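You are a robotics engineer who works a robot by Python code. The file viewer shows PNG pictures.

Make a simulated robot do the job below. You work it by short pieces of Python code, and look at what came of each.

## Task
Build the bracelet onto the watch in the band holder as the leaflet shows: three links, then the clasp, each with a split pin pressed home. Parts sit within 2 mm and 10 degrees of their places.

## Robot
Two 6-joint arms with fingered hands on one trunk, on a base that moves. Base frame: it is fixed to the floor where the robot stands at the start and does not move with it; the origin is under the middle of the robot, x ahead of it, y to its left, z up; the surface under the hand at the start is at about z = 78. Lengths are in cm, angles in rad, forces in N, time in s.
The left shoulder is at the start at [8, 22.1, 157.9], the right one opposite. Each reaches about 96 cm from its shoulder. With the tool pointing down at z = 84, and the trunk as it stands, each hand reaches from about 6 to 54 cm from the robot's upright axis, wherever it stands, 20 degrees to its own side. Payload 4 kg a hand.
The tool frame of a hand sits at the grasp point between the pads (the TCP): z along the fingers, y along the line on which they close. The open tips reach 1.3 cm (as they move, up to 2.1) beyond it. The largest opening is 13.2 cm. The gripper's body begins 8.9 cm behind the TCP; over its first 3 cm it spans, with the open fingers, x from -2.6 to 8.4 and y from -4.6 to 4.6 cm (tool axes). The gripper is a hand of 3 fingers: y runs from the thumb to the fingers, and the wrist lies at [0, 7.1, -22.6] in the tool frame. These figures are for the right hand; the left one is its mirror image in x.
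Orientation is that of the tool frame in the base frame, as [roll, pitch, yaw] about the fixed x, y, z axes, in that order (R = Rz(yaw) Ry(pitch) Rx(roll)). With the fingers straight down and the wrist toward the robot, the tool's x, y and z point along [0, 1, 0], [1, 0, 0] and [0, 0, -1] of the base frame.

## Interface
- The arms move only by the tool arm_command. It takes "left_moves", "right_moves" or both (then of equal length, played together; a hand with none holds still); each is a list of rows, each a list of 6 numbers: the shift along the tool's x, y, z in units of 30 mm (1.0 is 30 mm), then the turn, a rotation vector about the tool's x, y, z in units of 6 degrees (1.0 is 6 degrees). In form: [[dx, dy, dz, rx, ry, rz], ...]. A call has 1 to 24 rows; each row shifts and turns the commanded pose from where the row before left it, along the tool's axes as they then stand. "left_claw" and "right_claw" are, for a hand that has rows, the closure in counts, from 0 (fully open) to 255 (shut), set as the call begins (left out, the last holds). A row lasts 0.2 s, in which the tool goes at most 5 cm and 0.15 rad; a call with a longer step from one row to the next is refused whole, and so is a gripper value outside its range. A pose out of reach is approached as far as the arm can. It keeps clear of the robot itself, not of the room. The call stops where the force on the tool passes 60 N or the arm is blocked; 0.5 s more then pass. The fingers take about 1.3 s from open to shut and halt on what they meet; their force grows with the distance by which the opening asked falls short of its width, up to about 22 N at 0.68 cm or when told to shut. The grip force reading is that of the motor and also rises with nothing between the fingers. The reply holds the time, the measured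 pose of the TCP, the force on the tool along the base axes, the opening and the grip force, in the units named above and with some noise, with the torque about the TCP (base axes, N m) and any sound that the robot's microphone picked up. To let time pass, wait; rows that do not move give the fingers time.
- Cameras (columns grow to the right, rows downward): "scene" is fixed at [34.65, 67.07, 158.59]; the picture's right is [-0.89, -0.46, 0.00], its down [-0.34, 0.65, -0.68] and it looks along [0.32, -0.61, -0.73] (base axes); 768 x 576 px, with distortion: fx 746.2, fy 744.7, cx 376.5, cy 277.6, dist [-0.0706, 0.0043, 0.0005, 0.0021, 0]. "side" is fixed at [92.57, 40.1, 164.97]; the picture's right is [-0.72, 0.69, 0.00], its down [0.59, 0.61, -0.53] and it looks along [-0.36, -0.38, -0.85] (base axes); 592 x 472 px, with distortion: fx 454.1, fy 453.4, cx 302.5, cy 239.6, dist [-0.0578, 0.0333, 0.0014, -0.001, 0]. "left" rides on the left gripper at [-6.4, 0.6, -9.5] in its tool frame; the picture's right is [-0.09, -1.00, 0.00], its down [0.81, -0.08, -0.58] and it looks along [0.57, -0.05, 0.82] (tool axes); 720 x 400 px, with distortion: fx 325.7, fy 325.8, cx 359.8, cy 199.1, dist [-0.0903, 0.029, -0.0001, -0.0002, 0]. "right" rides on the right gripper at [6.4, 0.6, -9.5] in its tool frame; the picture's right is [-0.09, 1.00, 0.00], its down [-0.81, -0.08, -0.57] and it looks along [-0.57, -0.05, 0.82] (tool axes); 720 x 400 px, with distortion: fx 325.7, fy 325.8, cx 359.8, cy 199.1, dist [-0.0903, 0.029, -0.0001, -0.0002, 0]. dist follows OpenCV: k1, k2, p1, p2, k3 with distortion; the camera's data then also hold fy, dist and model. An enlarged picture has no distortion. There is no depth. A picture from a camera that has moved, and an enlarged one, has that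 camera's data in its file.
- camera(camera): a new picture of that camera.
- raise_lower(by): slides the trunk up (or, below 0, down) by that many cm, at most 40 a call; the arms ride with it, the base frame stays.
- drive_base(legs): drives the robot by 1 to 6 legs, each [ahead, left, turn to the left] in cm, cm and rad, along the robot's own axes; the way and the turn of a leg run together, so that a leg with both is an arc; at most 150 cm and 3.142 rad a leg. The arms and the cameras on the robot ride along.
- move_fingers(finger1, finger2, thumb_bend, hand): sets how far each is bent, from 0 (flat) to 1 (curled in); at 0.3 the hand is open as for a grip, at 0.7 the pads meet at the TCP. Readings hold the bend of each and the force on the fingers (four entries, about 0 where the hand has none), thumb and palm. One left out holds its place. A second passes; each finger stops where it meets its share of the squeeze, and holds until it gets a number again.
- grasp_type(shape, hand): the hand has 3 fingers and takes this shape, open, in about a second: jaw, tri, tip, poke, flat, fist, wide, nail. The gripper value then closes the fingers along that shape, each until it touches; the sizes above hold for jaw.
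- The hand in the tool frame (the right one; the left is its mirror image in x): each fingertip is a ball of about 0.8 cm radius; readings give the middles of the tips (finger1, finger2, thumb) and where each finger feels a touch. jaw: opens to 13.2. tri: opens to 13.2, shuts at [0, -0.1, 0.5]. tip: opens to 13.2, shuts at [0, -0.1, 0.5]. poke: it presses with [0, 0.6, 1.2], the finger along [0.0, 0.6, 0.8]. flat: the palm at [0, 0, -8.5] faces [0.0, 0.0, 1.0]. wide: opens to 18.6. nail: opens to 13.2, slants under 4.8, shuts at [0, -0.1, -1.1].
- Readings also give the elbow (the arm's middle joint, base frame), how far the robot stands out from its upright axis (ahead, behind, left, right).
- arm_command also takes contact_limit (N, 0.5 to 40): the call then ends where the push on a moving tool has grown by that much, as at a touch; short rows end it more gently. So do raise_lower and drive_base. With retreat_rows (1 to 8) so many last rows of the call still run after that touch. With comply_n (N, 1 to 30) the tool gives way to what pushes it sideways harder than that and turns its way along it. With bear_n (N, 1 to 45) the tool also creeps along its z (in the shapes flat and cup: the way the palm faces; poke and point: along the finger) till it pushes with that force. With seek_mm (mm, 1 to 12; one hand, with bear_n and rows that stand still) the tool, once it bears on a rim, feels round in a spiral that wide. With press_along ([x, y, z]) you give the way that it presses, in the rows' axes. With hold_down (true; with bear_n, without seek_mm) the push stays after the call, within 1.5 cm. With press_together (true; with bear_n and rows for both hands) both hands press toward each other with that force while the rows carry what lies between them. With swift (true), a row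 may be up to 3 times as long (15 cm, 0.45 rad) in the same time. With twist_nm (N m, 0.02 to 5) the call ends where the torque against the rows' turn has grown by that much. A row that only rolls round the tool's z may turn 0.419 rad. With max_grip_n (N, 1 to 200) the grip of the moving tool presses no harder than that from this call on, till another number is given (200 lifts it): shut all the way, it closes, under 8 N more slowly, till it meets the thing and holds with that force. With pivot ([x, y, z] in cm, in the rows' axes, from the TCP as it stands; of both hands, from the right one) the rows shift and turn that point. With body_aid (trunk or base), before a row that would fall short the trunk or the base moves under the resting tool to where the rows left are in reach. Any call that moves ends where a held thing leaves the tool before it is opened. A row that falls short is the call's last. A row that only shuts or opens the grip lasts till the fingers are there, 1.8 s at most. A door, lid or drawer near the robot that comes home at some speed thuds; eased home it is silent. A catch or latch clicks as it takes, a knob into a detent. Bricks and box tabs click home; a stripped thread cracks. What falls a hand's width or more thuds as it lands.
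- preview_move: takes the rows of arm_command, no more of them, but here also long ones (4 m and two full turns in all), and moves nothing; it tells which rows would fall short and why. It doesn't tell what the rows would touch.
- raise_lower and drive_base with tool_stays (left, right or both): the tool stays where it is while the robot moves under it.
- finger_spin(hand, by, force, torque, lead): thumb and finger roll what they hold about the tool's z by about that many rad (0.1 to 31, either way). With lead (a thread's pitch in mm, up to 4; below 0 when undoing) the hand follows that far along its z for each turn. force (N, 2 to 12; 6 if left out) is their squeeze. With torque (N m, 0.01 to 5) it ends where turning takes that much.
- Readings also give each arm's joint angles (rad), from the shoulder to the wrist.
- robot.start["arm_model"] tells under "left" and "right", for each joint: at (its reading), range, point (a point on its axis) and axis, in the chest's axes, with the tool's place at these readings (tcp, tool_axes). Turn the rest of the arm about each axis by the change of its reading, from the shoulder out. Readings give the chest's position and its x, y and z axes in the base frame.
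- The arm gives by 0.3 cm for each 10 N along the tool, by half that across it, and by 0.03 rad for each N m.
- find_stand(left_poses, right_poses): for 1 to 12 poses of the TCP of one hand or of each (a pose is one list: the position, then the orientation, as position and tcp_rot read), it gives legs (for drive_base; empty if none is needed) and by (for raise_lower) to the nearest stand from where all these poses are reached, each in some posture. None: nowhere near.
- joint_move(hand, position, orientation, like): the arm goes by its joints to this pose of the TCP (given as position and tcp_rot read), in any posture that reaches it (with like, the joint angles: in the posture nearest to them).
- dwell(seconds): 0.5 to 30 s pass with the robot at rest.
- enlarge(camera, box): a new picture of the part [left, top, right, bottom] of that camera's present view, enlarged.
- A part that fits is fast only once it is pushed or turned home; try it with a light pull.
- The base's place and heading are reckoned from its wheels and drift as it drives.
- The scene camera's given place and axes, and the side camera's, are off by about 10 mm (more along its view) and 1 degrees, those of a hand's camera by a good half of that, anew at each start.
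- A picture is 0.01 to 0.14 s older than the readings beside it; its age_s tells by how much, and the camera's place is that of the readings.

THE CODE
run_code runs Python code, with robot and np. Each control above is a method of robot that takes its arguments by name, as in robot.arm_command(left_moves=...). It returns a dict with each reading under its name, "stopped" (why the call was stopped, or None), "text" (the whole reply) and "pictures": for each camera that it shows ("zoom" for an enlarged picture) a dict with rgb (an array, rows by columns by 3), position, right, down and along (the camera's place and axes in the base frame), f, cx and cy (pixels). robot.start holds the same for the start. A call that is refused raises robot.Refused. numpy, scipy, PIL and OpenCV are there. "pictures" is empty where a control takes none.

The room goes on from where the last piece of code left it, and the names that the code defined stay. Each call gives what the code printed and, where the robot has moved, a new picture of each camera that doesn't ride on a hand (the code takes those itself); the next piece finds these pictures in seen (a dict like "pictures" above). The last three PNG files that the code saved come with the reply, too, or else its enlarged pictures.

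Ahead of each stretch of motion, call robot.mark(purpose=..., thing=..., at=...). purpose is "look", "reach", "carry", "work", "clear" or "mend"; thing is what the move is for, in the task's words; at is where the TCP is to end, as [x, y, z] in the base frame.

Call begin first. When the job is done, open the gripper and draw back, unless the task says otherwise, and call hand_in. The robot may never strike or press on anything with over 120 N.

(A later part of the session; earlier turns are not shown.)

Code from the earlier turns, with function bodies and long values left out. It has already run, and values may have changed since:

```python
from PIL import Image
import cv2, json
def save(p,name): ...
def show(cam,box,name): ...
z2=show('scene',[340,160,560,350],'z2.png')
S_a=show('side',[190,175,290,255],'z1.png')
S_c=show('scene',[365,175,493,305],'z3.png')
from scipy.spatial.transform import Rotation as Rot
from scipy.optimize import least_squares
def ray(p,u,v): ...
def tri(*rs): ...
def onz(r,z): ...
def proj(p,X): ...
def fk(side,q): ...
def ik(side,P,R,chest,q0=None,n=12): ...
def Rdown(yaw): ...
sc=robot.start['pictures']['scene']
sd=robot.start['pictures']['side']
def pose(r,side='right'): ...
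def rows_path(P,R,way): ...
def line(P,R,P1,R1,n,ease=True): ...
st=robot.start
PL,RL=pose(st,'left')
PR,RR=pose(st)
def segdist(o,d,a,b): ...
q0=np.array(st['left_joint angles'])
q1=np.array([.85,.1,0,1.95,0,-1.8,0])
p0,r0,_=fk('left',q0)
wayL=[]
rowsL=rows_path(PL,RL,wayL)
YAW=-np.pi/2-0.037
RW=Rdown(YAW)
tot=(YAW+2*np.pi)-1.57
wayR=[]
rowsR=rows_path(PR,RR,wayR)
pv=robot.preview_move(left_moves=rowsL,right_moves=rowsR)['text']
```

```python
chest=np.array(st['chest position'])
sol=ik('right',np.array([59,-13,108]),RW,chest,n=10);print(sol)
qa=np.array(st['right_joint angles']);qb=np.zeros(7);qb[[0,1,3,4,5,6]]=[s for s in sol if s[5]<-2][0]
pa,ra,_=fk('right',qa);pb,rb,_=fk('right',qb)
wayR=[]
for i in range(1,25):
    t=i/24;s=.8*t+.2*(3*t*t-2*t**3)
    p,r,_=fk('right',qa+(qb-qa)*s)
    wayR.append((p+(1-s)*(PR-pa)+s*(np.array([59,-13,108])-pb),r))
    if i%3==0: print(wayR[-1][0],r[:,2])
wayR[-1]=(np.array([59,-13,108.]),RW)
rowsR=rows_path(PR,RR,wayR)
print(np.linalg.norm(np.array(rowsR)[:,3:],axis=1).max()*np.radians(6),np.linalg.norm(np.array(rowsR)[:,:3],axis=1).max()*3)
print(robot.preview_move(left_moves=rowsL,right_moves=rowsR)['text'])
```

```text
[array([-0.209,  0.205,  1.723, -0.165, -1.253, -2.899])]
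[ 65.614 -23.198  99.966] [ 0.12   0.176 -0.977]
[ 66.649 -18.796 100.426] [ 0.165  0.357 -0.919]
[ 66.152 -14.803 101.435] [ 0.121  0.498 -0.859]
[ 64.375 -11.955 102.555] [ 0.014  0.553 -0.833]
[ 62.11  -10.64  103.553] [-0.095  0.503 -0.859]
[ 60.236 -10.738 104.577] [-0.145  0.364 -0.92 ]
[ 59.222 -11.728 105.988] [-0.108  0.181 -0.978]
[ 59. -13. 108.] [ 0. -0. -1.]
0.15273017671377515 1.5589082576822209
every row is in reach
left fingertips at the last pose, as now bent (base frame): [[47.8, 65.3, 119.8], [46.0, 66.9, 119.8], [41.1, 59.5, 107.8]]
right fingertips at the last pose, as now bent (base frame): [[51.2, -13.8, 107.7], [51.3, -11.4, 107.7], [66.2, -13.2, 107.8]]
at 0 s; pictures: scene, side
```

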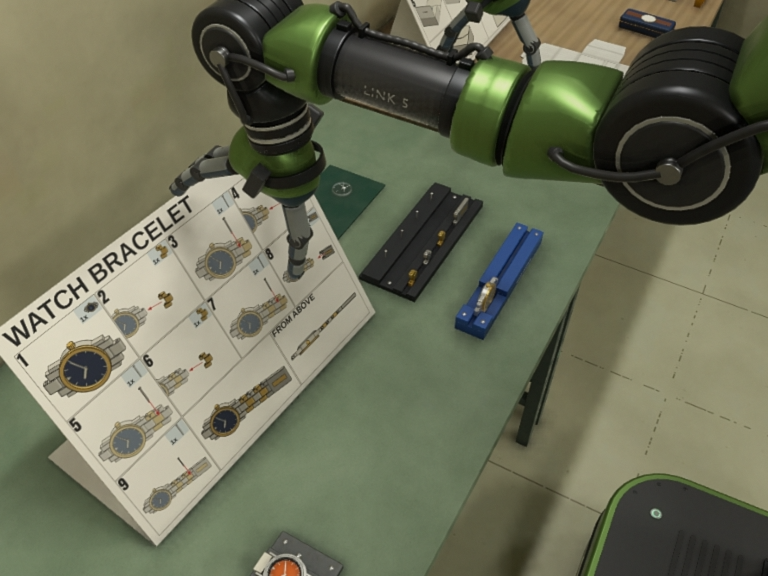

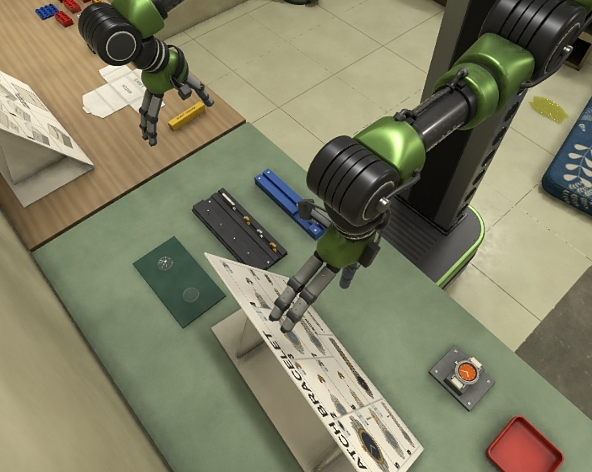

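```python
wayR=[]
for i in range(1,25):
    t=i/24;s=.9*t+.1*(3*t*t-2*t**3)
    p,r,_=fk('right',qa+(qb-qa)*s)
    wayR.append((p+(1-s)*(PR-pa)+s*(np.array([59,-13,108])-pb),r))
wayR[-1]=(np.array([59,-13,108.]),RW)
rowsR=rows_path(PR,RR,wayR)
print(np.linalg.norm(np.array(rowsR)[:,3:],axis=1).max()*np.radians(6))
robot.mark(purpose='reach',thing='first link (gold)',at=[59,-13,93])
r=robot.grasp_type(shape='tip',hand='right');print(r['right_fingertips'],r['right_bend'],r['right_width'])
r=robot.arm_command(left_moves=rowsL,right_moves=rowsR);print(r['text'])
rA=robot.camera(camera='right');save(rA['pictures']['right'],'r.png')
```

```text
0.14583305485579506
[[1.18, 7.39, 0.51], [-1.15, 7.42, 0.53], [0.02, -7.45, 0.45]] [0.3, 0.3, 0.3] 13.17
clock: 6.9
left_position: [43.79, 62.53, 114.15]
left_tcp_rot: [2.199, 0.0, 2.419]
left_ft_force: [0.3, -0.5, -0.1]
left_wrist_torque: [0.0, 0.03, 0.02]
left_width: 13.18
left_grip_force: 0.0
left_shape: jaw
left_bend: [0.3, 0.3, 0.3]
left_finger forces: [0.0, 0.0, 0.0, 0.0, 0.0, 0.1]
left_fingertips: [[-1.22, 7.4, 0.51], [1.19, 7.42, 0.48], [-0.01, -7.54, 0.45]]
left_joint angles: [0.848, 0.098, 0.0, 1.948, 0.002, -1.799, 0.0]
left_elbow: [12.88, 27.98, 121.19]
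right_position: [58.74, -12.83, 108.24]
right_tcp_rot: [3.139, -0.002, -1.611]
right_ft_force: [0.7, -0.3, -0.6]
right_wrist_torque: [-0.02, 0.01, 0.0]
right_width: 13.17
right_grip_force: 0.1
right_shape: tip
right_bend: [0.3, 0.3, 0.3]
right_finger forces: [0.0, 0.0, 0.0, 0.1, 0.1, 0.1]
right_fingertips: [[1.18, 7.39, 0.51], [-1.15, 7.42, 0.53], [0.02, -7.45, 0.45]]
right_joint angles: [-0.213, 0.202, 0.0, 1.742, -0.168, -1.269, -2.897]
right_elbow: [18.79, -19.95, 121.78]
left joints allow a turn about the tool's z of: [2.967, -2.967]
right joints allow a turn about the tool's z of: [1.571, 0.0]
trunk travel left (down, up): [-83.1, 0.9]
robot x, y, heading: [-0.02, 0.41, -0.001]
stands out: [67.4, 29.0, 68.2, 30.5]
chest position: [0.34, 0.08, 157.95]
chest axes: [[1.0, 0.0, -0.0019], [0.0, 1.0, -0.0008], [0.0019, 0.0008, 1.0]]
at 7 s; pictures: scene, side, r.png
```

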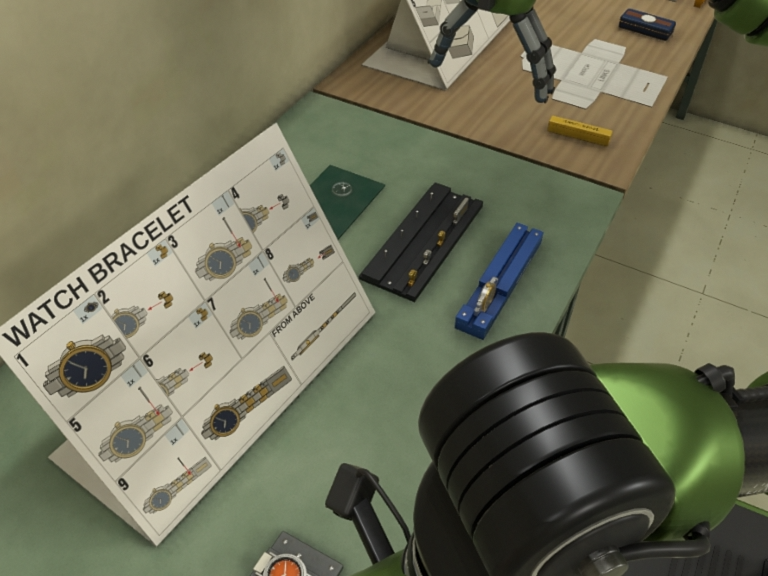

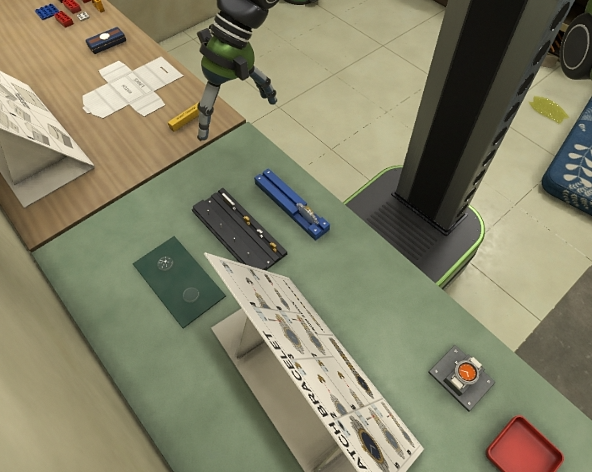

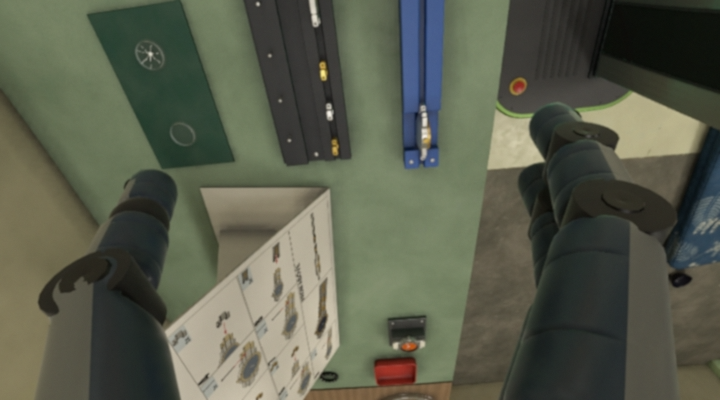

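```python
for i in range(6):
    r=robot.camera(camera='right');print(r['clock'],r['right_position'],r['right_tcp_rot'],r['pictures']['right']['position'],r['pictures']['right']['along'],r['right_joint angles'])
a=show('scene',[225,140,365,300],'z1.png')
rr=robot.enlarge(camera='right',box=[240,0,460,170]);HA=rr['pictures']['zoom'];save(HA,'z2.png');print(rr.keys(),{k:v for k,v in HA.items() if k!='rgb'},HA['rgb'].shape)
S_d=show('side',[245,165,343,243],'z3.png')
```

```text
Traceback (most recent call last):
  File "code14", line 3, in <module>
    r=robot.camera(camera='right');print(r['clock'],r['right_position'],r['right_tcp_rot'],r['pictures']['right']['position'],r['pictures']['right']['along'],r['right_joint angles'])
                                         ~^^^^^^^^^
KeyError: 'clock'
at 7 s; pictures: none, as the robot has not moved
```

```python
print(r.keys(), r['text'])
for i in range(5):
    r=robot.camera(camera='right');p=r['pictures']['right'];print(p['position'],np.array(p['along'])*100,np.array(p['right'])*100)
a=show('scene',[225,140,365,300],'z1.png')
rr=robot.enlarge(camera='right',box=[240,0,460,170]);HA=rr['pictures']['zoom'];save(HA,'z2.png');print({k:v for k,v in HA.items() if k!='rgb'},HA['rgb'].shape)
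S_d=show('side',[245,165,343,243],'z3.png')
```

```text
dict_keys(['stopped', 'text', 'taken', 'pictures']) taken
[ 57.9  -19.04 117.66] [  7.36  57.08 -81.77] [-99.13  13.13   0.25]
[ 57.9  -19.04 117.66] [  7.36  57.08 -81.77] [-99.13  13.13   0.25]
[ 57.9  -19.04 117.66] [  7.36  57.08 -81.77] [-99.13  13.13   0.25]
[ 57.9  -19.04 117.66] [  7.36  57.08 -81.77] [-99.13  13.13   0.25]
[ 57.9  -19.04 117.66] [  7.36  57.08 -81.77] [-99.13  13.13   0.25]
{'position': array([ 57.9 , -19.04, 117.66]), 'right': array([-0.991,  0.131,  0.003]), 'down': array([0.109, 0.81 , 0.576]), 'along': array([ 0.074,  0.571, -0.818]), 'f': 727.8, 'cx': 382.9, 'cy': 463.6, 'age_s': 0.043} (399, 720, 3)
at 7 s; pictures: z1.png, z2.png, z3.png
```

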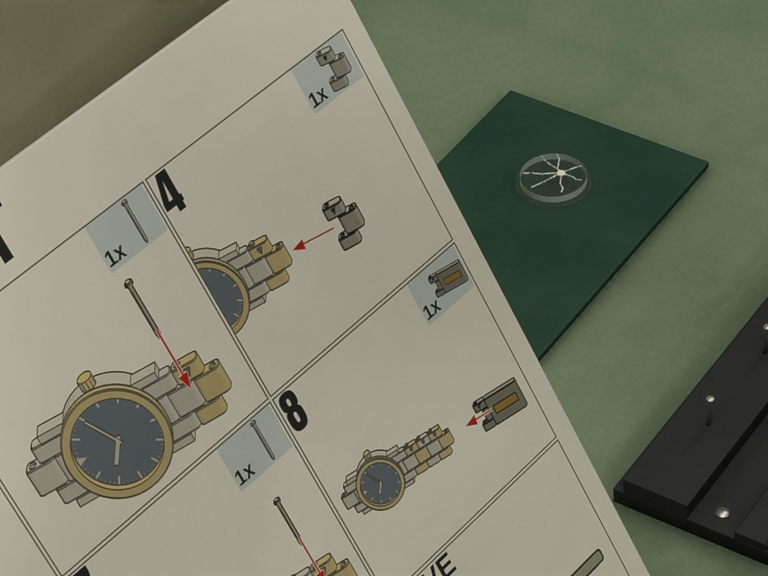

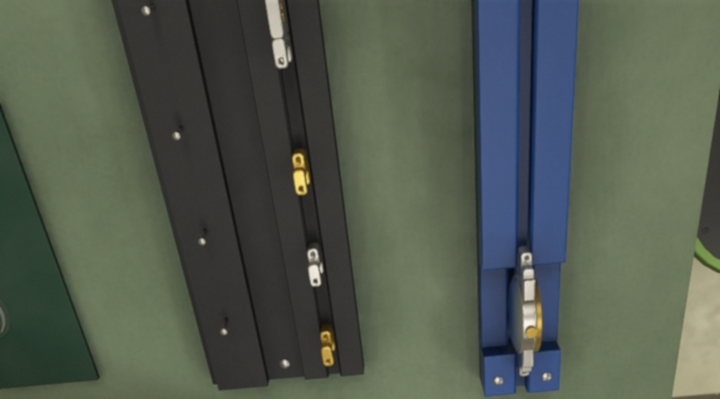

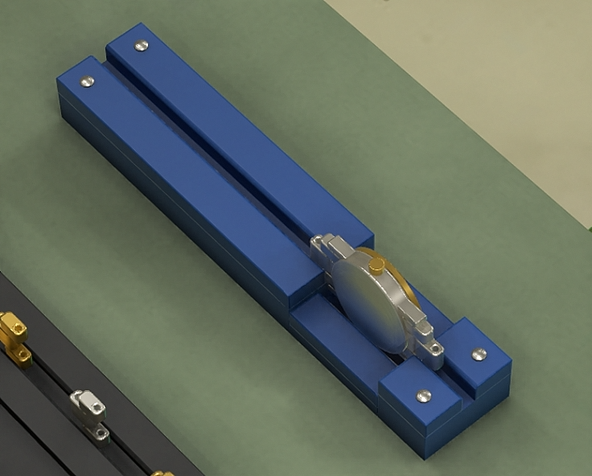

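```python
from PIL import ImageDraw
FULL={'scene':(768,576),'side':(592,472),'right':(720,400),'left':(720,400)}
def full(cam): return robot.camera(camera=cam)['pictures'][cam]
def zoomat(cam,uv,mag=6):
    W,H=FULL[cam];w=W/mag;h=H/mag
    l=min(max(uv[0]-w/2,0),W-w);t=min(max(uv[1]-h/2,0),H-h)
    return robot.enlarge(camera=cam,box=[int(round(l)),int(round(t)),int(round(l+w)),int(round(t+h))])['pictures']['zoom']
def crop(p,uv,half,out):
    s=out/(2*half);M=np.array([[s,0,out/2-s*uv[0]],[0,s,out/2-s*uv[1]]])
    q=dict(p);q['rgb']=cv2.warpAffine(np.asarray(p['rgb']).astype(np.uint8),M,(out,out),flags=cv2.INTER_CUBIC)
    q['f']=p['f']*s;q['cx']=p['cx']*s+M[0,2];q['cy']=p['cy']*s+M[1,2];return q
def montage(tiles,name,cols=5,labels=None,marks=None):
    n=len(tiles);o=tiles[0]['rgb'].shape[0];rows=(n+cols-1)//cols
    im=Image.new('RGB',(cols*o,rows*o));d=ImageDraw.Draw(im)
    for i,t in enumerate(tiles):
        x,y=(i%cols)*o,(i//cols)*o;im.paste(Image.fromarray(t['rgb']),(x,y))
        d.rectangle([x,y,x+o,y+o],outline=(255,255,255))
        if labels: d.text((x+3,y+3),labels[i],fill=(255,255,0))
        if marks and marks[i] is not None:
            for m in np.atleast_2d(marks[i]):
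                d.line([x+m[0]-4,y+m[1],x+m[0]+4,y+m[1]],fill=(255,0,0));d.line([x+m[0],y+m[1]-4,x+m[0],y+m[1]+4],fill=(255,0,0))
    im.save(name)
# rough picks (picture, pixel)
rough={'scene':{'p4':(S_c,395,82),'p3':(S_c,331,161.5),'p2':(S_c,264,246.5),'p1':(S_c,193,336),'tf':(S_c,495.5,97.5),'tn':(S_c,208.5,476),
 'hfa':(z2,592.5,206),'hfb':(z2,644.5,225),'hna':(z2,426,466),'hnb':(z2,482.5,490)},
 'side':{'p4':(S_a,107,211.5),'p3':(S_a,183,292.5),'p2':(S_a,262.5,376.5),'p1':(S_a,345,463.5),'tf':(S_a,118,157.5),
 'hfa':(S_d,87,81.5),'hfb':(S_d,141.5,45.5),'hna':(S_d,424,396.5),'hnb':(S_d,479.5,354.5)},
 'right':{'p4':(HA,146,10.5),'p3':(HA,177,135),'p2':(HA,202,241),'p1':(HA,223.5,331),'tn':(HA,285,363.5),'hna':(HA,498.5,380.5),'hnb':(HA,546.5,377)}}
def tile(cam,fp,Xw,halfcm=0.6,out=160,mag=6):
    z=zoomat(cam,proj(fp,Xw),mag);dist=(np.array(Xw)-z['position'])@z['along']
    return crop(z,proj(z,Xw),halfcm*z['f']/dist,out)
def blob(t,name):
    im=t['rgb'].astype(float);o=im.shape[0]
    if name[0]=='h':
        m=(im[...,2]-im[...,0]);bg=np.median(m);mask=m<bg*0.5
    else:
        g=im.mean(2);bg=np.median(g);mask=g>bg+0.22*(np.percentile(g,99.7)-bg)
    mask=cv2.morphologyEx(mask.astype(np.uint8),cv2.MORPH_CLOSE,np.ones((5,5),np.uint8))
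    mask=cv2.morphologyEx(mask,cv2.MORPH_OPEN,cv2.getStructuringElement(cv2.MORPH_ELLIPSE,(9,9)))
    cs,_=cv2.findContours(mask,cv2.RETR_EXTERNAL,cv2.CHAIN_APPROX_NONE)
    best=None
    for c in cs:
        h=cv2.convexHull(c);M=cv2.moments(h)
        if M['m00']<100: continue
        u=np.array([M['m10'],M['m01']])/M['m00'];dd=np.linalg.norm(u-o/2)
        if best is None or dd<best[0]: best=(dd,u)
    return None if best is None else best[1]
OBS=[];T=[];Lb=[];Mk=[]
for cam in rough:
    fp=full(cam)
    for k,(p,u,v) in rough[cam].items():
        t=tile(cam,fp,onz(ray(p,u,v),81));m=blob(t,k);T.append(t);Lb.append(cam+k);Mk.append(m)
        OBS.append(dict(cam=cam,view=cam if cam!='right' else 'A',name=k,pic={a:b for a,b in t.items() if a!='rgb'},uv=m))
montage(T,'m.png',7,Lb,Mk)
```

```text
at 7 s; pictures: m.png
```

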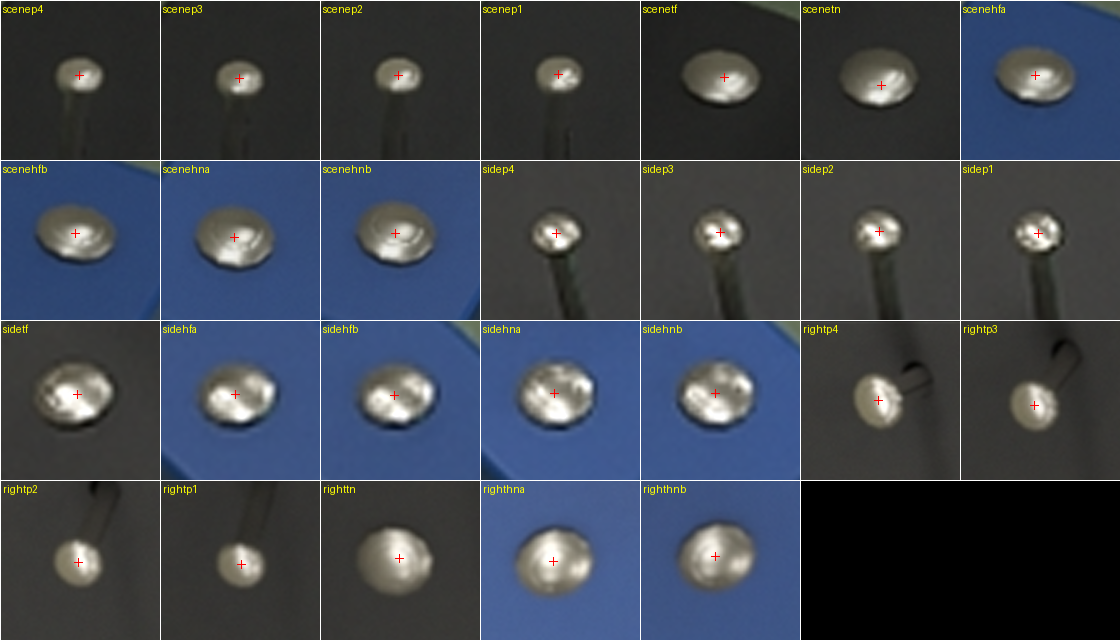

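```python
def setuv(view,name,uv):
    for o in OBS:
        if o['view']==view and o['name']==name: o['uv']=np.array(uv,float)
setuv('scene','tf',(81,77));setuv('scene','tn',(78,76));setuv('A','tn',(75,81))
CAL={c:np.zeros(6) for c in ('scene','side','right')}
def axes(p):
    M=np.array([p['right'],p['down'],p['along']],float).T;U,_,Vt=np.linalg.svd(M);return U@Vt
def fix(cam,p,c=None,dv=None):
    c=CAL[cam] if c is None else c
    M=axes(p);q=dict(p);M2=M@Rot.from_rotvec(c[3:]).as_matrix();pos=np.array(p['position'])+M@c[:3]
    if dv is not None: pos=pos+dv[:3];M2=Rot.from_rotvec(dv[3:]).as_matrix()@M2
    q['position']=pos;q['right'],q['down'],q['along']=M2.T;return q
PT={};DV={}
EXTRA=[]
def bundle(verbose=True,sv=(0.02,0.001)):
    global CAL,PT,DV
    obs=[o for o in OBS if o['uv'] is not None]
    names=sorted({o['name'] for o in obs});names=[n for n in names if sum(o['name']==n for o in obs)>1]
    obs=[o for o in obs if o['name'] in names]
    views=sorted({o['view'] for o in obs if o['cam']=='right'});cams=['scene','side','right']
    X0=[tri(*[ray(fix(o['cam'],o['pic']),*o['uv']) for o in obs if o['name']==n])[0] for n in names]
    x0=np.r_[np.concatenate([CAL[c] for c in cams]),np.zeros(6*len(views)),np.ravel(X0)]
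    sig={'scene':[.8,.8,1.5,.015,.015,.015],'side':[.8,.8,1.5,.015,.015,.015],'right':[.4,.4,.7,.009,.009,.009]}
    def un(x):
        return {c:x[6*i:6*i+6] for i,c in enumerate(cams)},{v:x[18+6*i:24+6*i] for i,v in enumerate(views)},dict(zip(names,x[18+6*len(views):].reshape(-1,3)))
    def res(x,raw=False):
        C,D,P=un(x);r=[]
        for o in obs:
            q=fix(o['cam'],o['pic'],C[o['cam']],D.get(o['view']));X=P[o['name']]
            r.append((proj(q,X)-o['uv'])/q['f']*((X-q['position'])@q['along'])/(1 if raw else o.get('s',.012)))
        if raw: return np.array(r)
        for c in cams: r.append(C[c]/sig[c])
        for v in views: r.append(D[v]/np.repeat(sv,3))
        for e in EXTRA: r.append(np.atleast_1d(e(C,D,P)))
        return np.concatenate(r)
    s=least_squares(res,x0,x_scale='jac');CAL,DV,PT=un(s.x)
    sd_=np.sqrt(np.diag(np.linalg.inv(s.jac.T@s.jac)));Cs,_,Ps=un(sd_)
    if verbose:
        rr=res(s.x,True);print('rms cm',np.sqrt((rr**2).mean()),'worst',obs[np.abs(rr).max(1).argmax()]['view'],obs[np.abs(rr).max(1).argmax()]['name'],np.abs(rr).max())
        for c in cams: print(c,CAL[c][:3],np.degrees(CAL[c][3:]),'+-',Cs[c][:3],np.degrees(Cs[c][3:]))
        for v in views: print(v,DV[v][:3],np.degrees(DV[v][3:]))
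        for n in names: print(n,PT[n],'+-',Ps[n])
bundle()
```

```text
rms cm 0.0024365710129620006 worst side p4 0.006058760126369203
scene [0.715 0.089 0.509] [-0.003  0.163  0.097] +- [0.526 0.623 1.06 ] [0.415 0.323 0.378]
side [-0.529  0.423 -0.743] [-0.174 -0.341 -0.25 ] +- [0.485 0.572 0.952] [0.41  0.326 0.401]
right [0.035 0.106 0.033] [-0.006 -0.102  0.184] +- [0.371 0.389 0.578] [0.443 0.421 0.354]
A [-0.  0.  0.] [ 0.     0.    -0.003]
hfa [ 53.189 -17.783  80.194] +- [0.485 0.573 0.819]
hfb [ 50.393 -17.689  80.192] +- [0.489 0.576 0.82 ]
hna [53.921  2.229 80.314] +- [0.477 0.548 0.729]
hnb [51.127  2.327 80.325] +- [0.483 0.55  0.727]
p1 [68.713 -3.222 80.931] +- [0.49  0.54  0.751]
p2 [68.528 -8.214 80.917] +- [0.491 0.541 0.768]
p3 [ 68.345 -13.209  80.887] +- [0.495 0.55  0.792]
p4 [ 68.168 -18.23   80.842] +- [0.501 0.568 0.824]
tf [ 65.526 -21.687  78.492] +- [0.506 0.591 0.86 ]
tn [66.34   0.287 78.607] +- [0.493 0.552 0.769]
at 7 s; pictures: none, as the robot has not moved
```

```python
r=robot.raise_lower(by=-16);print(r['text']);rB=r
HB=full('right');save(HB,'r.png')
def collect(view,cam='right',names=None,fname='m.png'):
    fp=fix(cam,full(cam));W,H=FULL[cam];T=[];Lb=[];Mk=[]
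    for k in (names or [n for n in PT if n[0] in 'pht']):
        uv=proj(fp,PT[k])
        if not(8<uv[0]<W-8 and 8<uv[1]<H-8): continue
        z=zoomat(cam,uv);zf=fix(cam,z);dist=(PT[k]-zf['position'])@zf['along']
        t=crop(z,proj(zf,PT[k]),0.6*z['f']/dist,160);m=blob(t,k);T.append(t);Lb.append(view+k);Mk.append(m)
        OBS.append(dict(cam=cam,view=view,name=k,pic={a:b for a,b in t.items() if a!='rgb'},uv=m))
    montage(T,fname,5,Lb,Mk);print([(l,m) for l,m in zip(Lb,Mk)])
collect('B')
```

```text
clock: 9.4
left_position: [43.86, 62.6, 98.16]
left_tcp_rot: [2.199, 0.0, 2.419]
left_ft_force: [0.4, 0.0, -0.4]
left_wrist_torque: [-0.01, 0.0, 0.03]
left_width: 13.18
left_grip_force: 0.0
left_shape: jaw
left_bend: [0.3, 0.3, 0.3]
left_finger forces: [0.0, 0.0, 0.1, 0.1, 0.0, 0.0]
left_fingertips: [[-1.22, 7.4, 0.51], [1.19, 7.42, 0.48], [-0.01, -7.54, 0.45]]
left_joint angles: [0.848, 0.099, 0.0, 1.95, 0.002, -1.801, 0.0]
left_elbow: [13.11, 27.84, 104.91]
right_position: [58.79, -12.91, 92.17]
right_tcp_rot: [3.139, -0.002, -1.611]
right_ft_force: [0.1, -0.8, 0.7]
right_wrist_torque: [-0.03, -0.01, 0.01]
right_width: 13.17
right_grip_force: 0.1
right_shape: tip
right_bend: [0.3, 0.3, 0.3]
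right_finger forces: [0.0, 0.0, 0.0, 0.0, 0.1, 0.0]
right_fingertips: [[1.18, 7.39, 0.51], [-1.15, 7.42, 0.53], [0.02, -7.45, 0.45]]
right_joint angles: [-0.213, 0.202, 0.0, 1.744, -0.168, -1.271, -2.897]
right_elbow: [19.18, -20.08, 105.84]
trunk travel left (down, up): [-67.1, 16.9]
robot x, y, heading: [-0.02, 0.41, -0.001]
stands out: [67.3, 29.0, 68.2, 30.5]
chest position: [0.37, 0.21, 141.69]
chest axes: [[1.0, 0.0, -0.0019], [0.0, 1.0, -0.0008], [0.0019, 0.0008, 1.0]]
[('Bhna', array([104.856,  78.762])), ('Bhnb', array([101.803,  78.257])), ('Bp1', array([104.503,  83.606])), ('Bp2', array([104.433,  85.202])), ('Bp3', array([102.183,  85.616])), ('Bp4', array([100.154,  85.603])), ('Btn', array([108.849,  81.329]))]
at 9 s; pictures: scene, side, r.png, m.png
```

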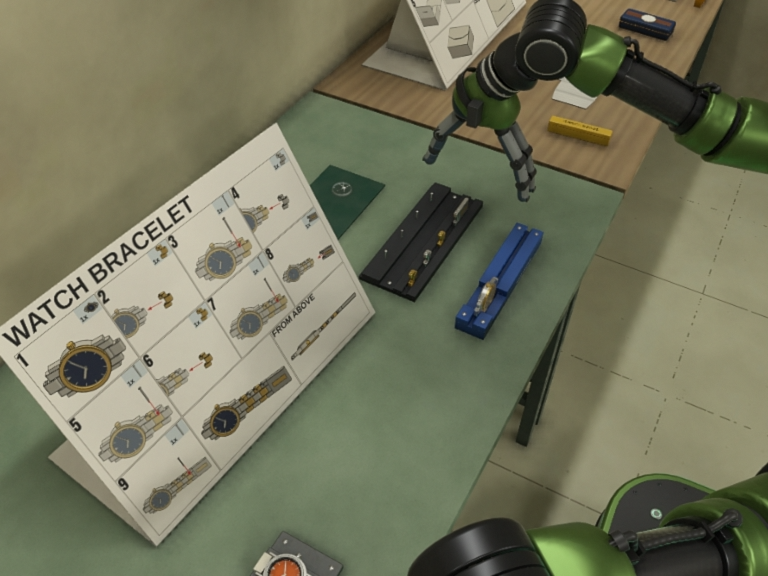

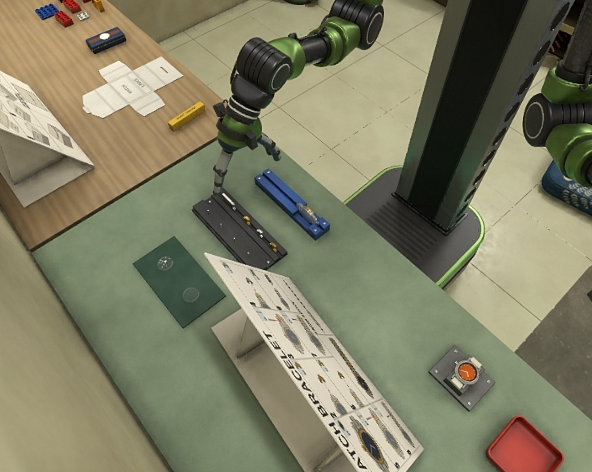

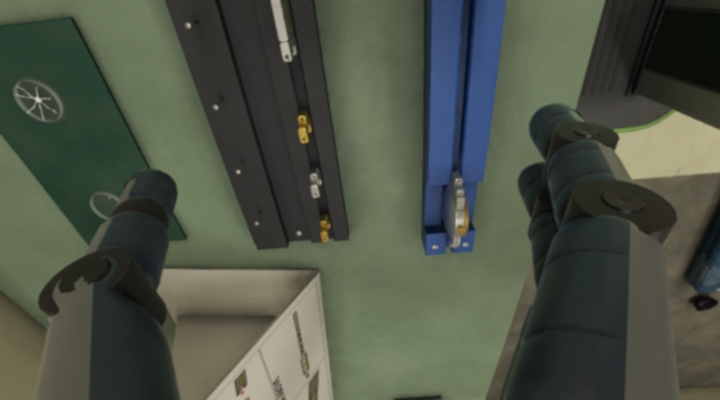

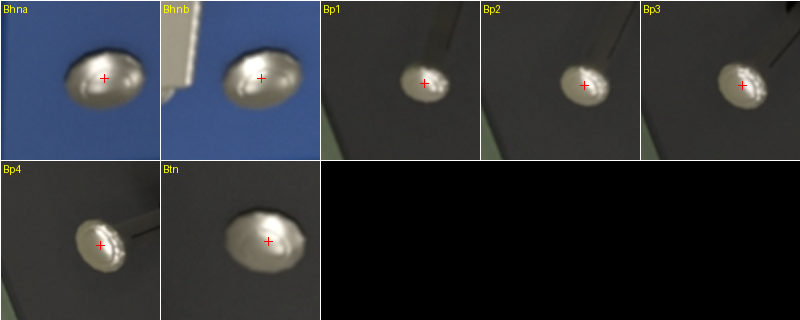

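```python
setuv('B','tn',(105.5,81));bundle()
B_l3=zoomat('right',(304,128));save(B_l3,'z1.png')
B_l1=zoomat('right',(320,210),5);save(B_l1,'z2.png')
B_w=zoomat('right',(458,190));save(B_w,'z3.png')
B_c=zoomat('right',(285,35))
```

```text
rms cm 0.002915422256390615 worst side tf 0.006967138790421612
scene [0.685 0.283 0.334] [ 0.067  0.352 -0.045] +- [0.519 0.55  0.47 ] [0.286 0.275 0.319]
side [-0.507  0.464 -0.864] [ 0.008 -0.188 -0.24 ] +- [0.469 0.539 0.464] [0.331 0.236 0.337]
right [ 0.02   0.076 -0.12 ] [-0.147  0.348  0.465] +- [0.367 0.367 0.535] [0.157 0.247 0.27 ]
A [-0.003  0.    -0.   ] [-0.012  0.018  0.02 ]
B [ 0.003 -0.     0.001] [ 0.014 -0.011 -0.022]
hfa [ 52.806 -17.733  80.425] +- [0.389 0.446 0.527]
hfb [ 50.011 -17.632  80.437] +- [0.39  0.448 0.528]
hna [53.548  2.269 80.483] +- [0.375 0.435 0.483]
hnb [50.754  2.372 80.506] +- [0.376 0.437 0.483]
p1 [68.347 -3.216 81.037] +- [0.374 0.438 0.49 ]
p2 [68.158 -8.209 81.036] +- [0.376 0.441 0.498]
p3 [ 67.972 -13.202  81.023] +- [0.381 0.443 0.509]
p4 [ 67.79  -18.211  81.004] +- [0.387 0.443 0.525]
tf [ 65.137 -21.661  78.679] +- [0.397 0.452 0.535]
tn [65.957  0.303 78.725] +- [0.377 0.437 0.489]
at 9 s; pictures: z1.png, z2.png, z3.png
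```

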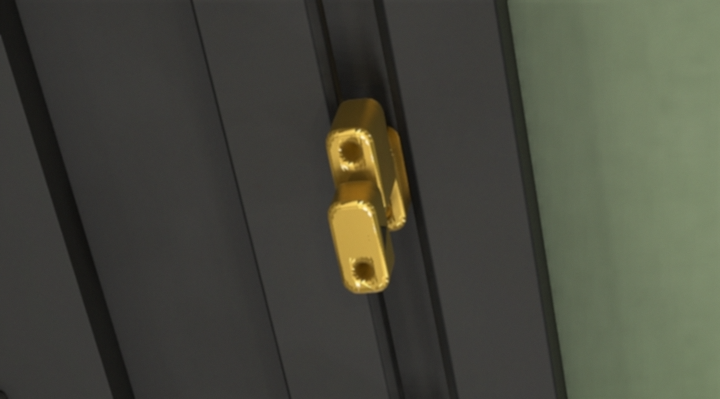

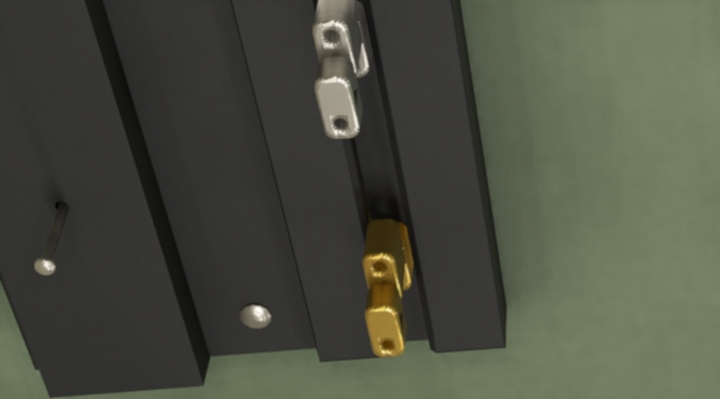

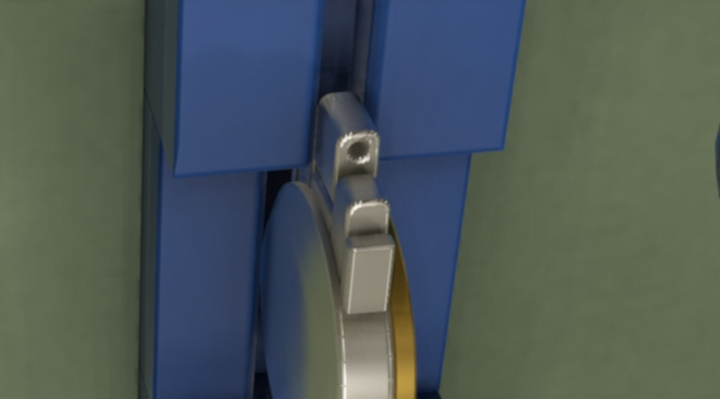

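```python
def tips_world(r):
    P,R=pose(r);return [P+R@np.array(t) for t in r['right_fingertips']]
def tipview(r,fname='m.png',half=2.0,cams=('right','scene','side'),which=(0,1,2),out=300):
    T=[];Lb=[];Mk=[]
    for cam in cams:
        fp=fix(cam,full(cam))
        for i in which:
            X=tips_world(r)[i];mag=3 if cam=='right' else 6
            z=zoomat(cam,proj(fp,X),mag);zf=fix(cam,z);dist=(X-zf['position'])@zf['along']
            t=crop(z,proj(zf,X),half*z['f']/dist,out);tf=fix(cam,t)
            d=X-tf['position'];d/=np.linalg.norm(d);e1=np.cross(d,[0,0,1]);e1/=np.linalg.norm(e1);e2=np.cross(d,e1)
            Mk.append([proj(tf,X)]+[proj(tf,X+.8*(np.cos(a)*e1+np.sin(a)*e2)) for a in np.arange(0,6.28,.5236)])
            T.append(t);Lb.append(cam+str(i))
    montage(T,fname,len(which),Lb,Mk);return T
TB=tipview(rB)
```

```text
at 9 s; pictures: m.png
```

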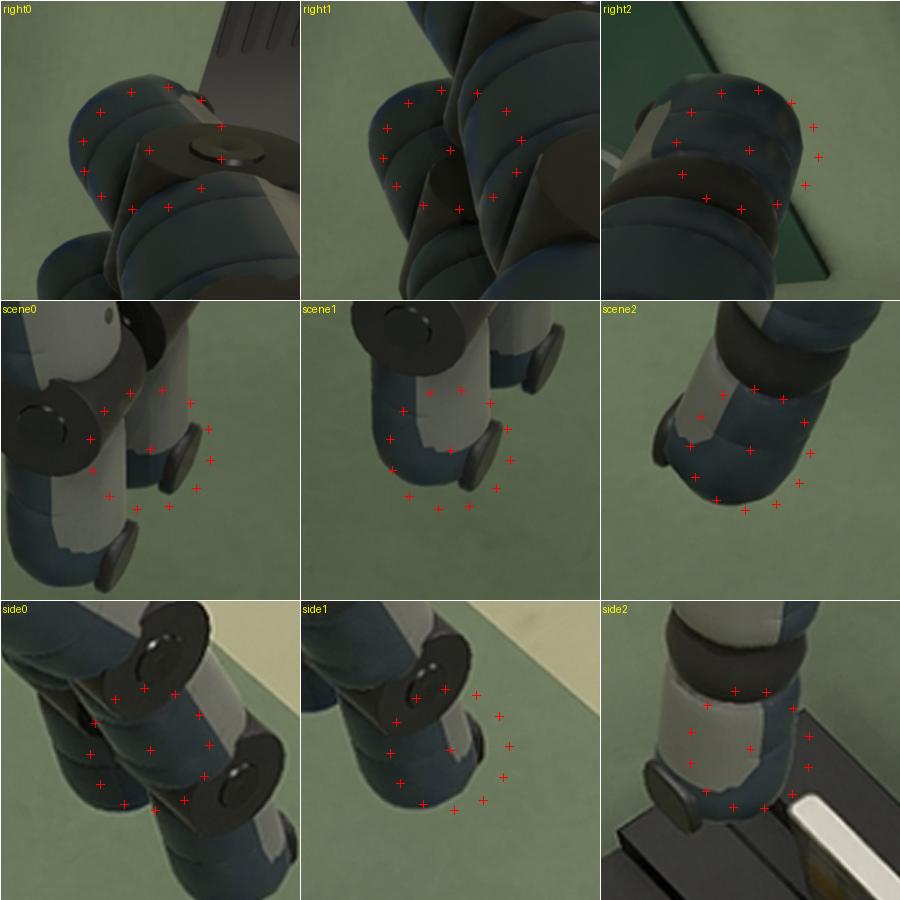

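```python
def addfixed(cam,view,t,uv,X,s):
    pic={a:b for a,b in t.items() if a!='rgb'};X=np.array(X);uv=np.array(uv,float)
    def e(C,D,P):
        q=fix(cam,pic,C[cam],D.get(view) if cam=='right' else None)
        Xx=X+(D[view][:3] if view in D else 0)
        return (proj(q,Xx)-uv)/q['f']*((Xx-q['position'])@q['along'])/s
    EXTRA.append(e)
tw=tips_world(rB)
uvs=[(137,137),(137,139),(134,134),(129,127),(130,126),(135,145),(120,151),(118,149),(133,160)]
for j,(t,uv) in enumerate(zip(TB,uvs)): addfixed(['right','scene','side'][j//3],'B',t,uv,tw[j%3],.08)
bundle()
print([np.round(e(CAL,DV,PT),1) for e in EXTRA])
def F(cam,p,view=None): return fix(cam,p,dv=DV.get(view))
# detail tiles of links from three cameras
def multi(X,half,fname,cams=('right','scene','side'),out=380,marks=None,mag=6):
    T=[];Mk=[]
    for cam in cams:
        fp=fix(cam,full(cam));z=zoomat(cam,proj(fp,X),mag);zf=fix(cam,z);dist=(np.array(X)-zf['position'])@zf['along']
        t=fix(cam,crop(z,proj(zf,X),half*z['f']/dist,out));T.append(t);Mk.append(None if marks is None else [proj(t,m) for m in marks])
    montage(T,fname,len(cams),list(cams),Mk);return T
M3=multi([62.9,-10.7,80.1],1.6,'m1.png')
M1=multi([63.2,-1.2,80.1],1.6,'m2.png')
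MW=multi([52,-4.5,80.6],1.8,'m3.png')
```

```text
rms cm 0.003384246677966321 worst side tf 0.00905271849525952
scene [0.781 0.936 0.039] [0.349 0.321 0.388] +- [0.406 0.388 0.241] [0.205 0.212 0.184]
side [-0.24   0.093 -1.137] [-0.247 -0.19   0.199] +- [0.349 0.417 0.202] [0.236 0.196 0.194]
right [ 0.302  0.228 -0.062] [-0.135  0.146  0.634] +- [0.071 0.057 0.041] [0.148 0.184 0.185]
A [-0.006 -0.002  0.006] [0.001 0.038 0.007]
B [ 0.006  0.002 -0.006] [ 0.001 -0.032 -0.012]
hfa [ 52.551 -17.489  80.413] +- [0.055 0.069 0.087]
hfb [ 49.753 -17.367  80.411] +- [0.057 0.072 0.089]
hna [53.402  2.526 80.437] +- [0.068 0.06  0.078]
hnb [50.602  2.648 80.447] +- [0.07  0.063 0.079]
p1 [68.195 -3.073 81.071] +- [0.06  0.069 0.073]
p2 [67.979 -8.07  81.081] +- [0.054 0.067 0.07 ]
p3 [ 67.765 -13.065  81.08 ] +- [0.053 0.067 0.073]
p4 [ 67.556 -18.072  81.076] +- [0.057 0.07  0.082]
tf [ 64.892 -21.501  78.746] +- [0.066 0.08  0.098]
tn [65.827  0.466 78.741] +- [0.069 0.069 0.08 ]
[array([-0.2, -0.2]), array([-0.1, -0.3]), array([-0.5,  1.1]), array([0.8, 0.6]), array([0.8, 0.7]), array([-0. , -0.7]), array([0. , 0.2]), array([0.5, 0.4]), array([-0.9, -0.1])]
at 9 s; pictures: m1.png, m2.png, m3.png
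```

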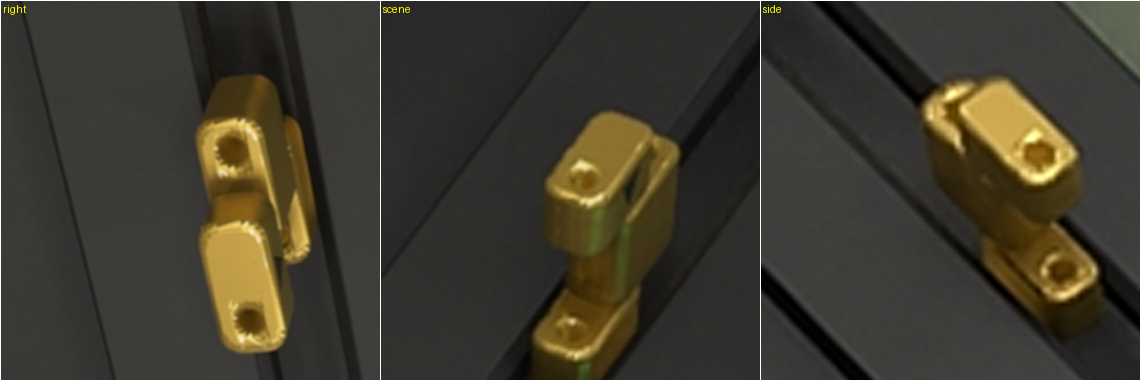

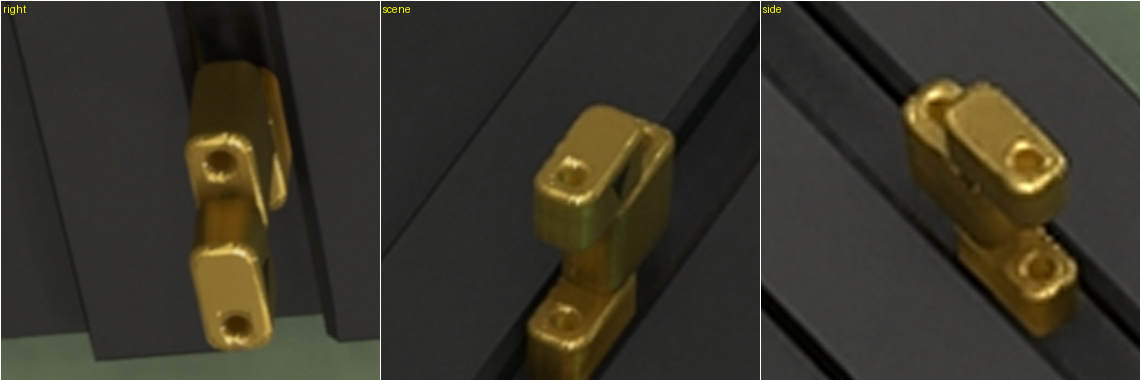

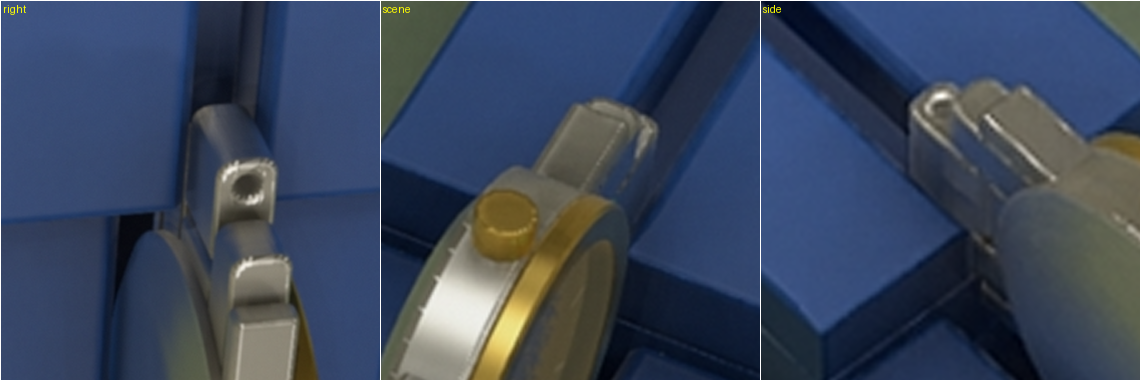

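```python
def T3(M,*uvs):
    X,e=tri(*[ray(t,*uv) for t,uv in zip(M,uvs) if uv is not None]);return X,np.round(e,3)
# holder frame: origin at the middle between the near screws; u along the channel (away from the watch = -y), w across (+x), z up
hn=(PT['hna']+PT['hnb'])/2;hf=(PT['hfa']+PT['hfb'])/2
U=hf-hn;U[2]=0;U/=np.linalg.norm(U);Wv=np.array([-U[1],U[0],0]);print('U',U,'W',Wv,'yaw',np.arctan2(-U[0],-U[1]))
def H(X): d=np.array(X)-hn;return np.array([d@U,d@Wv,X[2]])
def Hi(u,w,z): X=hn+u*U+w*Wv;X[2]=z;return X
for n,(X,e) in {'L3top':T3(M3,(247,320),(203,177),(279,153)),'L3tongue':T3(M3,(231,150),None,(197,97)),'L3bot':T3(M3,None,(190,329),(300,270)),
 'L1top':T3(M1,(236,327),(190,173),(268,160)),'L1tongue':T3(M1,(218,164),None,(181,103)),'L1bot':T3(M1,None,(183,319),(282,267)),
 'Wtongue':T3(MW,(247,184),None,(181,102))}.items(): print(n,X,e,H(X))
for n in PT: print(n,H(PT[n]))
# link outline at top level
for n,uv in {'left':(203,270),'right':(270,270),'back':(232,222),'front':(256,351)}.items(): print('L3',n,H(onz(ray(M3[0],*uv),81.0)))
print('step corner a',H(T3(MW,(180,205),None,(205,230))[0]),T3(MW,(180,205),None,(205,230))[1])
for n,uv in {'a1':(181,200),'a2':(196,10),'b1':(277,180),'b2':(283,10),'b1i':(258,100)}.items(): print(n,H(onz(ray(MW[0],*uv),80.4)))
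HE=multi(Hi(21,0,80.1),1.5,'m1.png',cams=('scene','side'),out=480)
HN=multi(Hi(-.6,0,80.1),1.5,'m2.png',out=380)
TE=multi([62.9,.9,78.9],1.5,'m3.png',out=380)
```

```text
U [-0.042 -0.999  0.   ] W [ 0.999 -0.042  0.   ] yaw 0.0424294993012734
L3top [62.48  -9.892 81.089] [0.01  0.015 0.012] [12.023 10.998 81.089]
L3tongue [ 62.387 -11.141  80.502] [0.005 0.005] [13.275 10.958 80.502]
L3bot [62.491 -9.875 79.357] [0.005 0.005] [12.006 11.009 79.357]
L1top [62.887 -0.491 81.094] [0.015 0.018 0.008] [ 2.613 11.006 81.094]
L1tongue [62.816 -1.72  80.452] [0.007 0.007] [ 3.844 10.987 80.452]
L1bot [62.888 -0.452 79.37 ] [0.003 0.003] [ 2.575 11.005 79.37 ]
Wtongue [51.668 -4.945 81.269] [0.013 0.013] [ 7.54  -0.014 81.269]
hfa [20.034  1.401 80.413]
hfb [20.032 -1.401 80.411]
hna [ 0.002  1.401 80.437]
hnb [-0.002 -1.401 80.447]
p1 [ 4.968 16.418 81.071]
p2 [ 9.97  16.414 81.081]
p3 [14.97  16.413 81.08 ]
p4 [19.981 16.416 81.076]
tf [23.52  13.901 78.746]
tn [ 1.532 13.903 78.741]
L3 left [12.468 11.282 81.   ]
L3 right [12.412 10.736 81.   ]
L3 back [12.855 10.962 81.   ]
L3 front [11.708 10.992 81.   ]
step corner a [ 6.771  0.349 80.358] [0.034 0.034]
a1 [ 6.843  0.32  80.4  ]
a2 [ 8.908  0.316 80.4  ]
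b1 [ 6.975 -0.58  80.4  ]
b2 [ 8.825 -0.478 80.4  ]
b1i [ 7.887 -0.327 80.4  ]
at 9 s; pictures: m1.png, m2.png, m3.png
```

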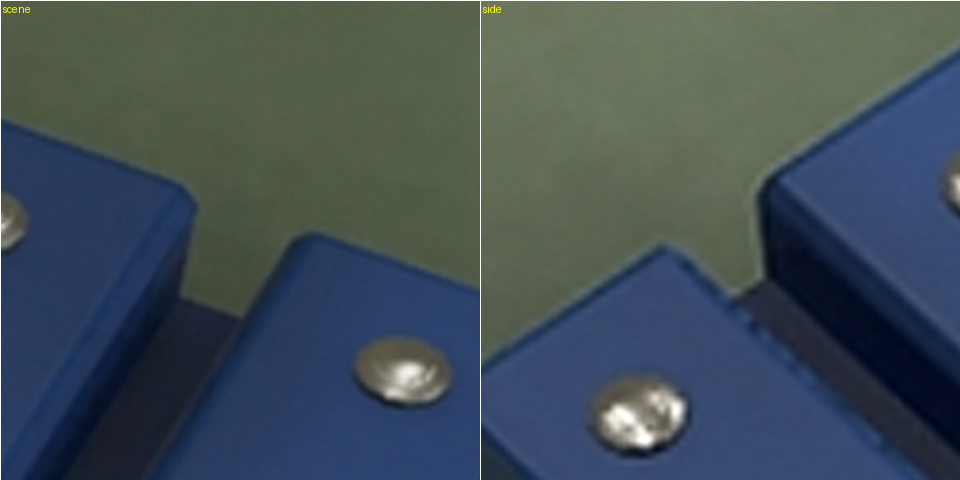

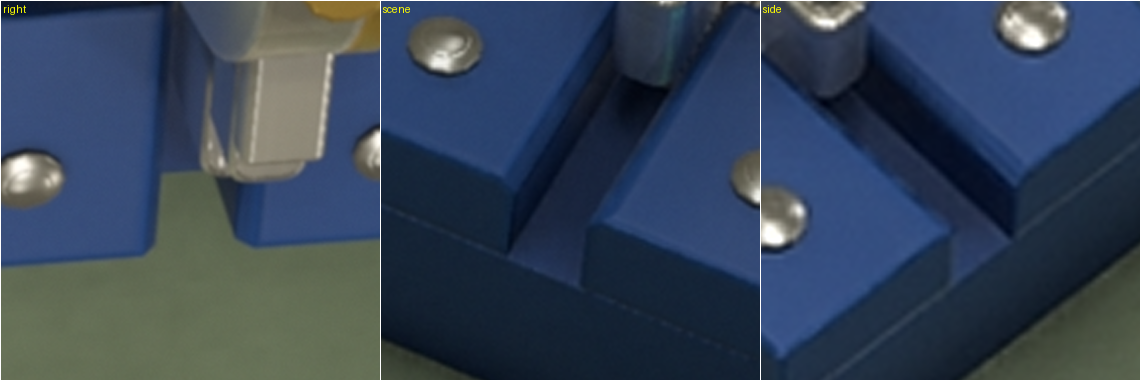

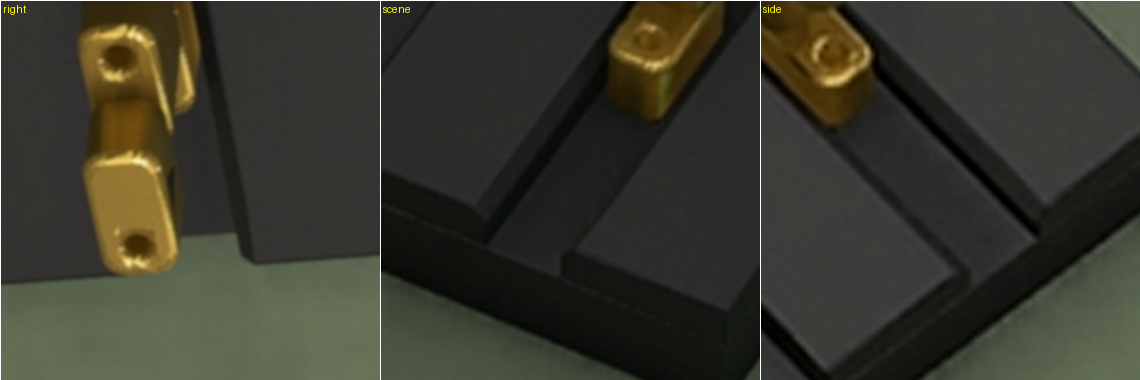

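```python
def pr(n,M,*uvs):
    X,e=T3(M,*uvs);print(n,H(X),e);return H(X)
pr('holder floor +w',HN,(160,172),(130,251),None)
pr('holder floor -w',HN,(217,170),(202,290),(254,237))
pr('holder lip +w',HN,(143,255),(119,175),(188,228))
pr('holder lip -w',HN,(256,246),(222,223),(265,172))
pr('far floor -w',HE,None,None) if False else None
pr('tray floor -w',TE,(236,233),(182,276),(275,241))
pr('tray lip -w',TE,(257,263),(200,254),(285,208))
pr('tray lip +w',TE,None,(88,203),(192,270))
M2=multi(Hi(7.8,11,80.3),1.5,'m1.png')
MC=multi(Hi(18.6,11,80.1),2.6,'m2.png',mag=4)
MP=multi(Hi(9.97,16.41,80.2),1.3,'m3.png')
```

```text
holder floor +w [-0.943  0.195 79.563] [0.105 0.105]
holder floor -w [-0.997 -0.361 79.501] [0.019 0.015 0.008]
holder lip +w [-0.987  0.427 80.413] [0.023 0.038 0.029]
holder lip -w [-0.995 -0.447 80.371] [0.029 0.017 0.016]
tray floor -w [ 0.542 10.685 78.685] [0.019 0.021 0.017]
tray lip -w [ 0.537 10.527 79.04 ] [0.014 0.014 0.023]
tray lip +w [ 0.534 11.496 79.132] [0.016 0.016]
at 9 s; pictures: m1.png, m2.png, m3.png
```

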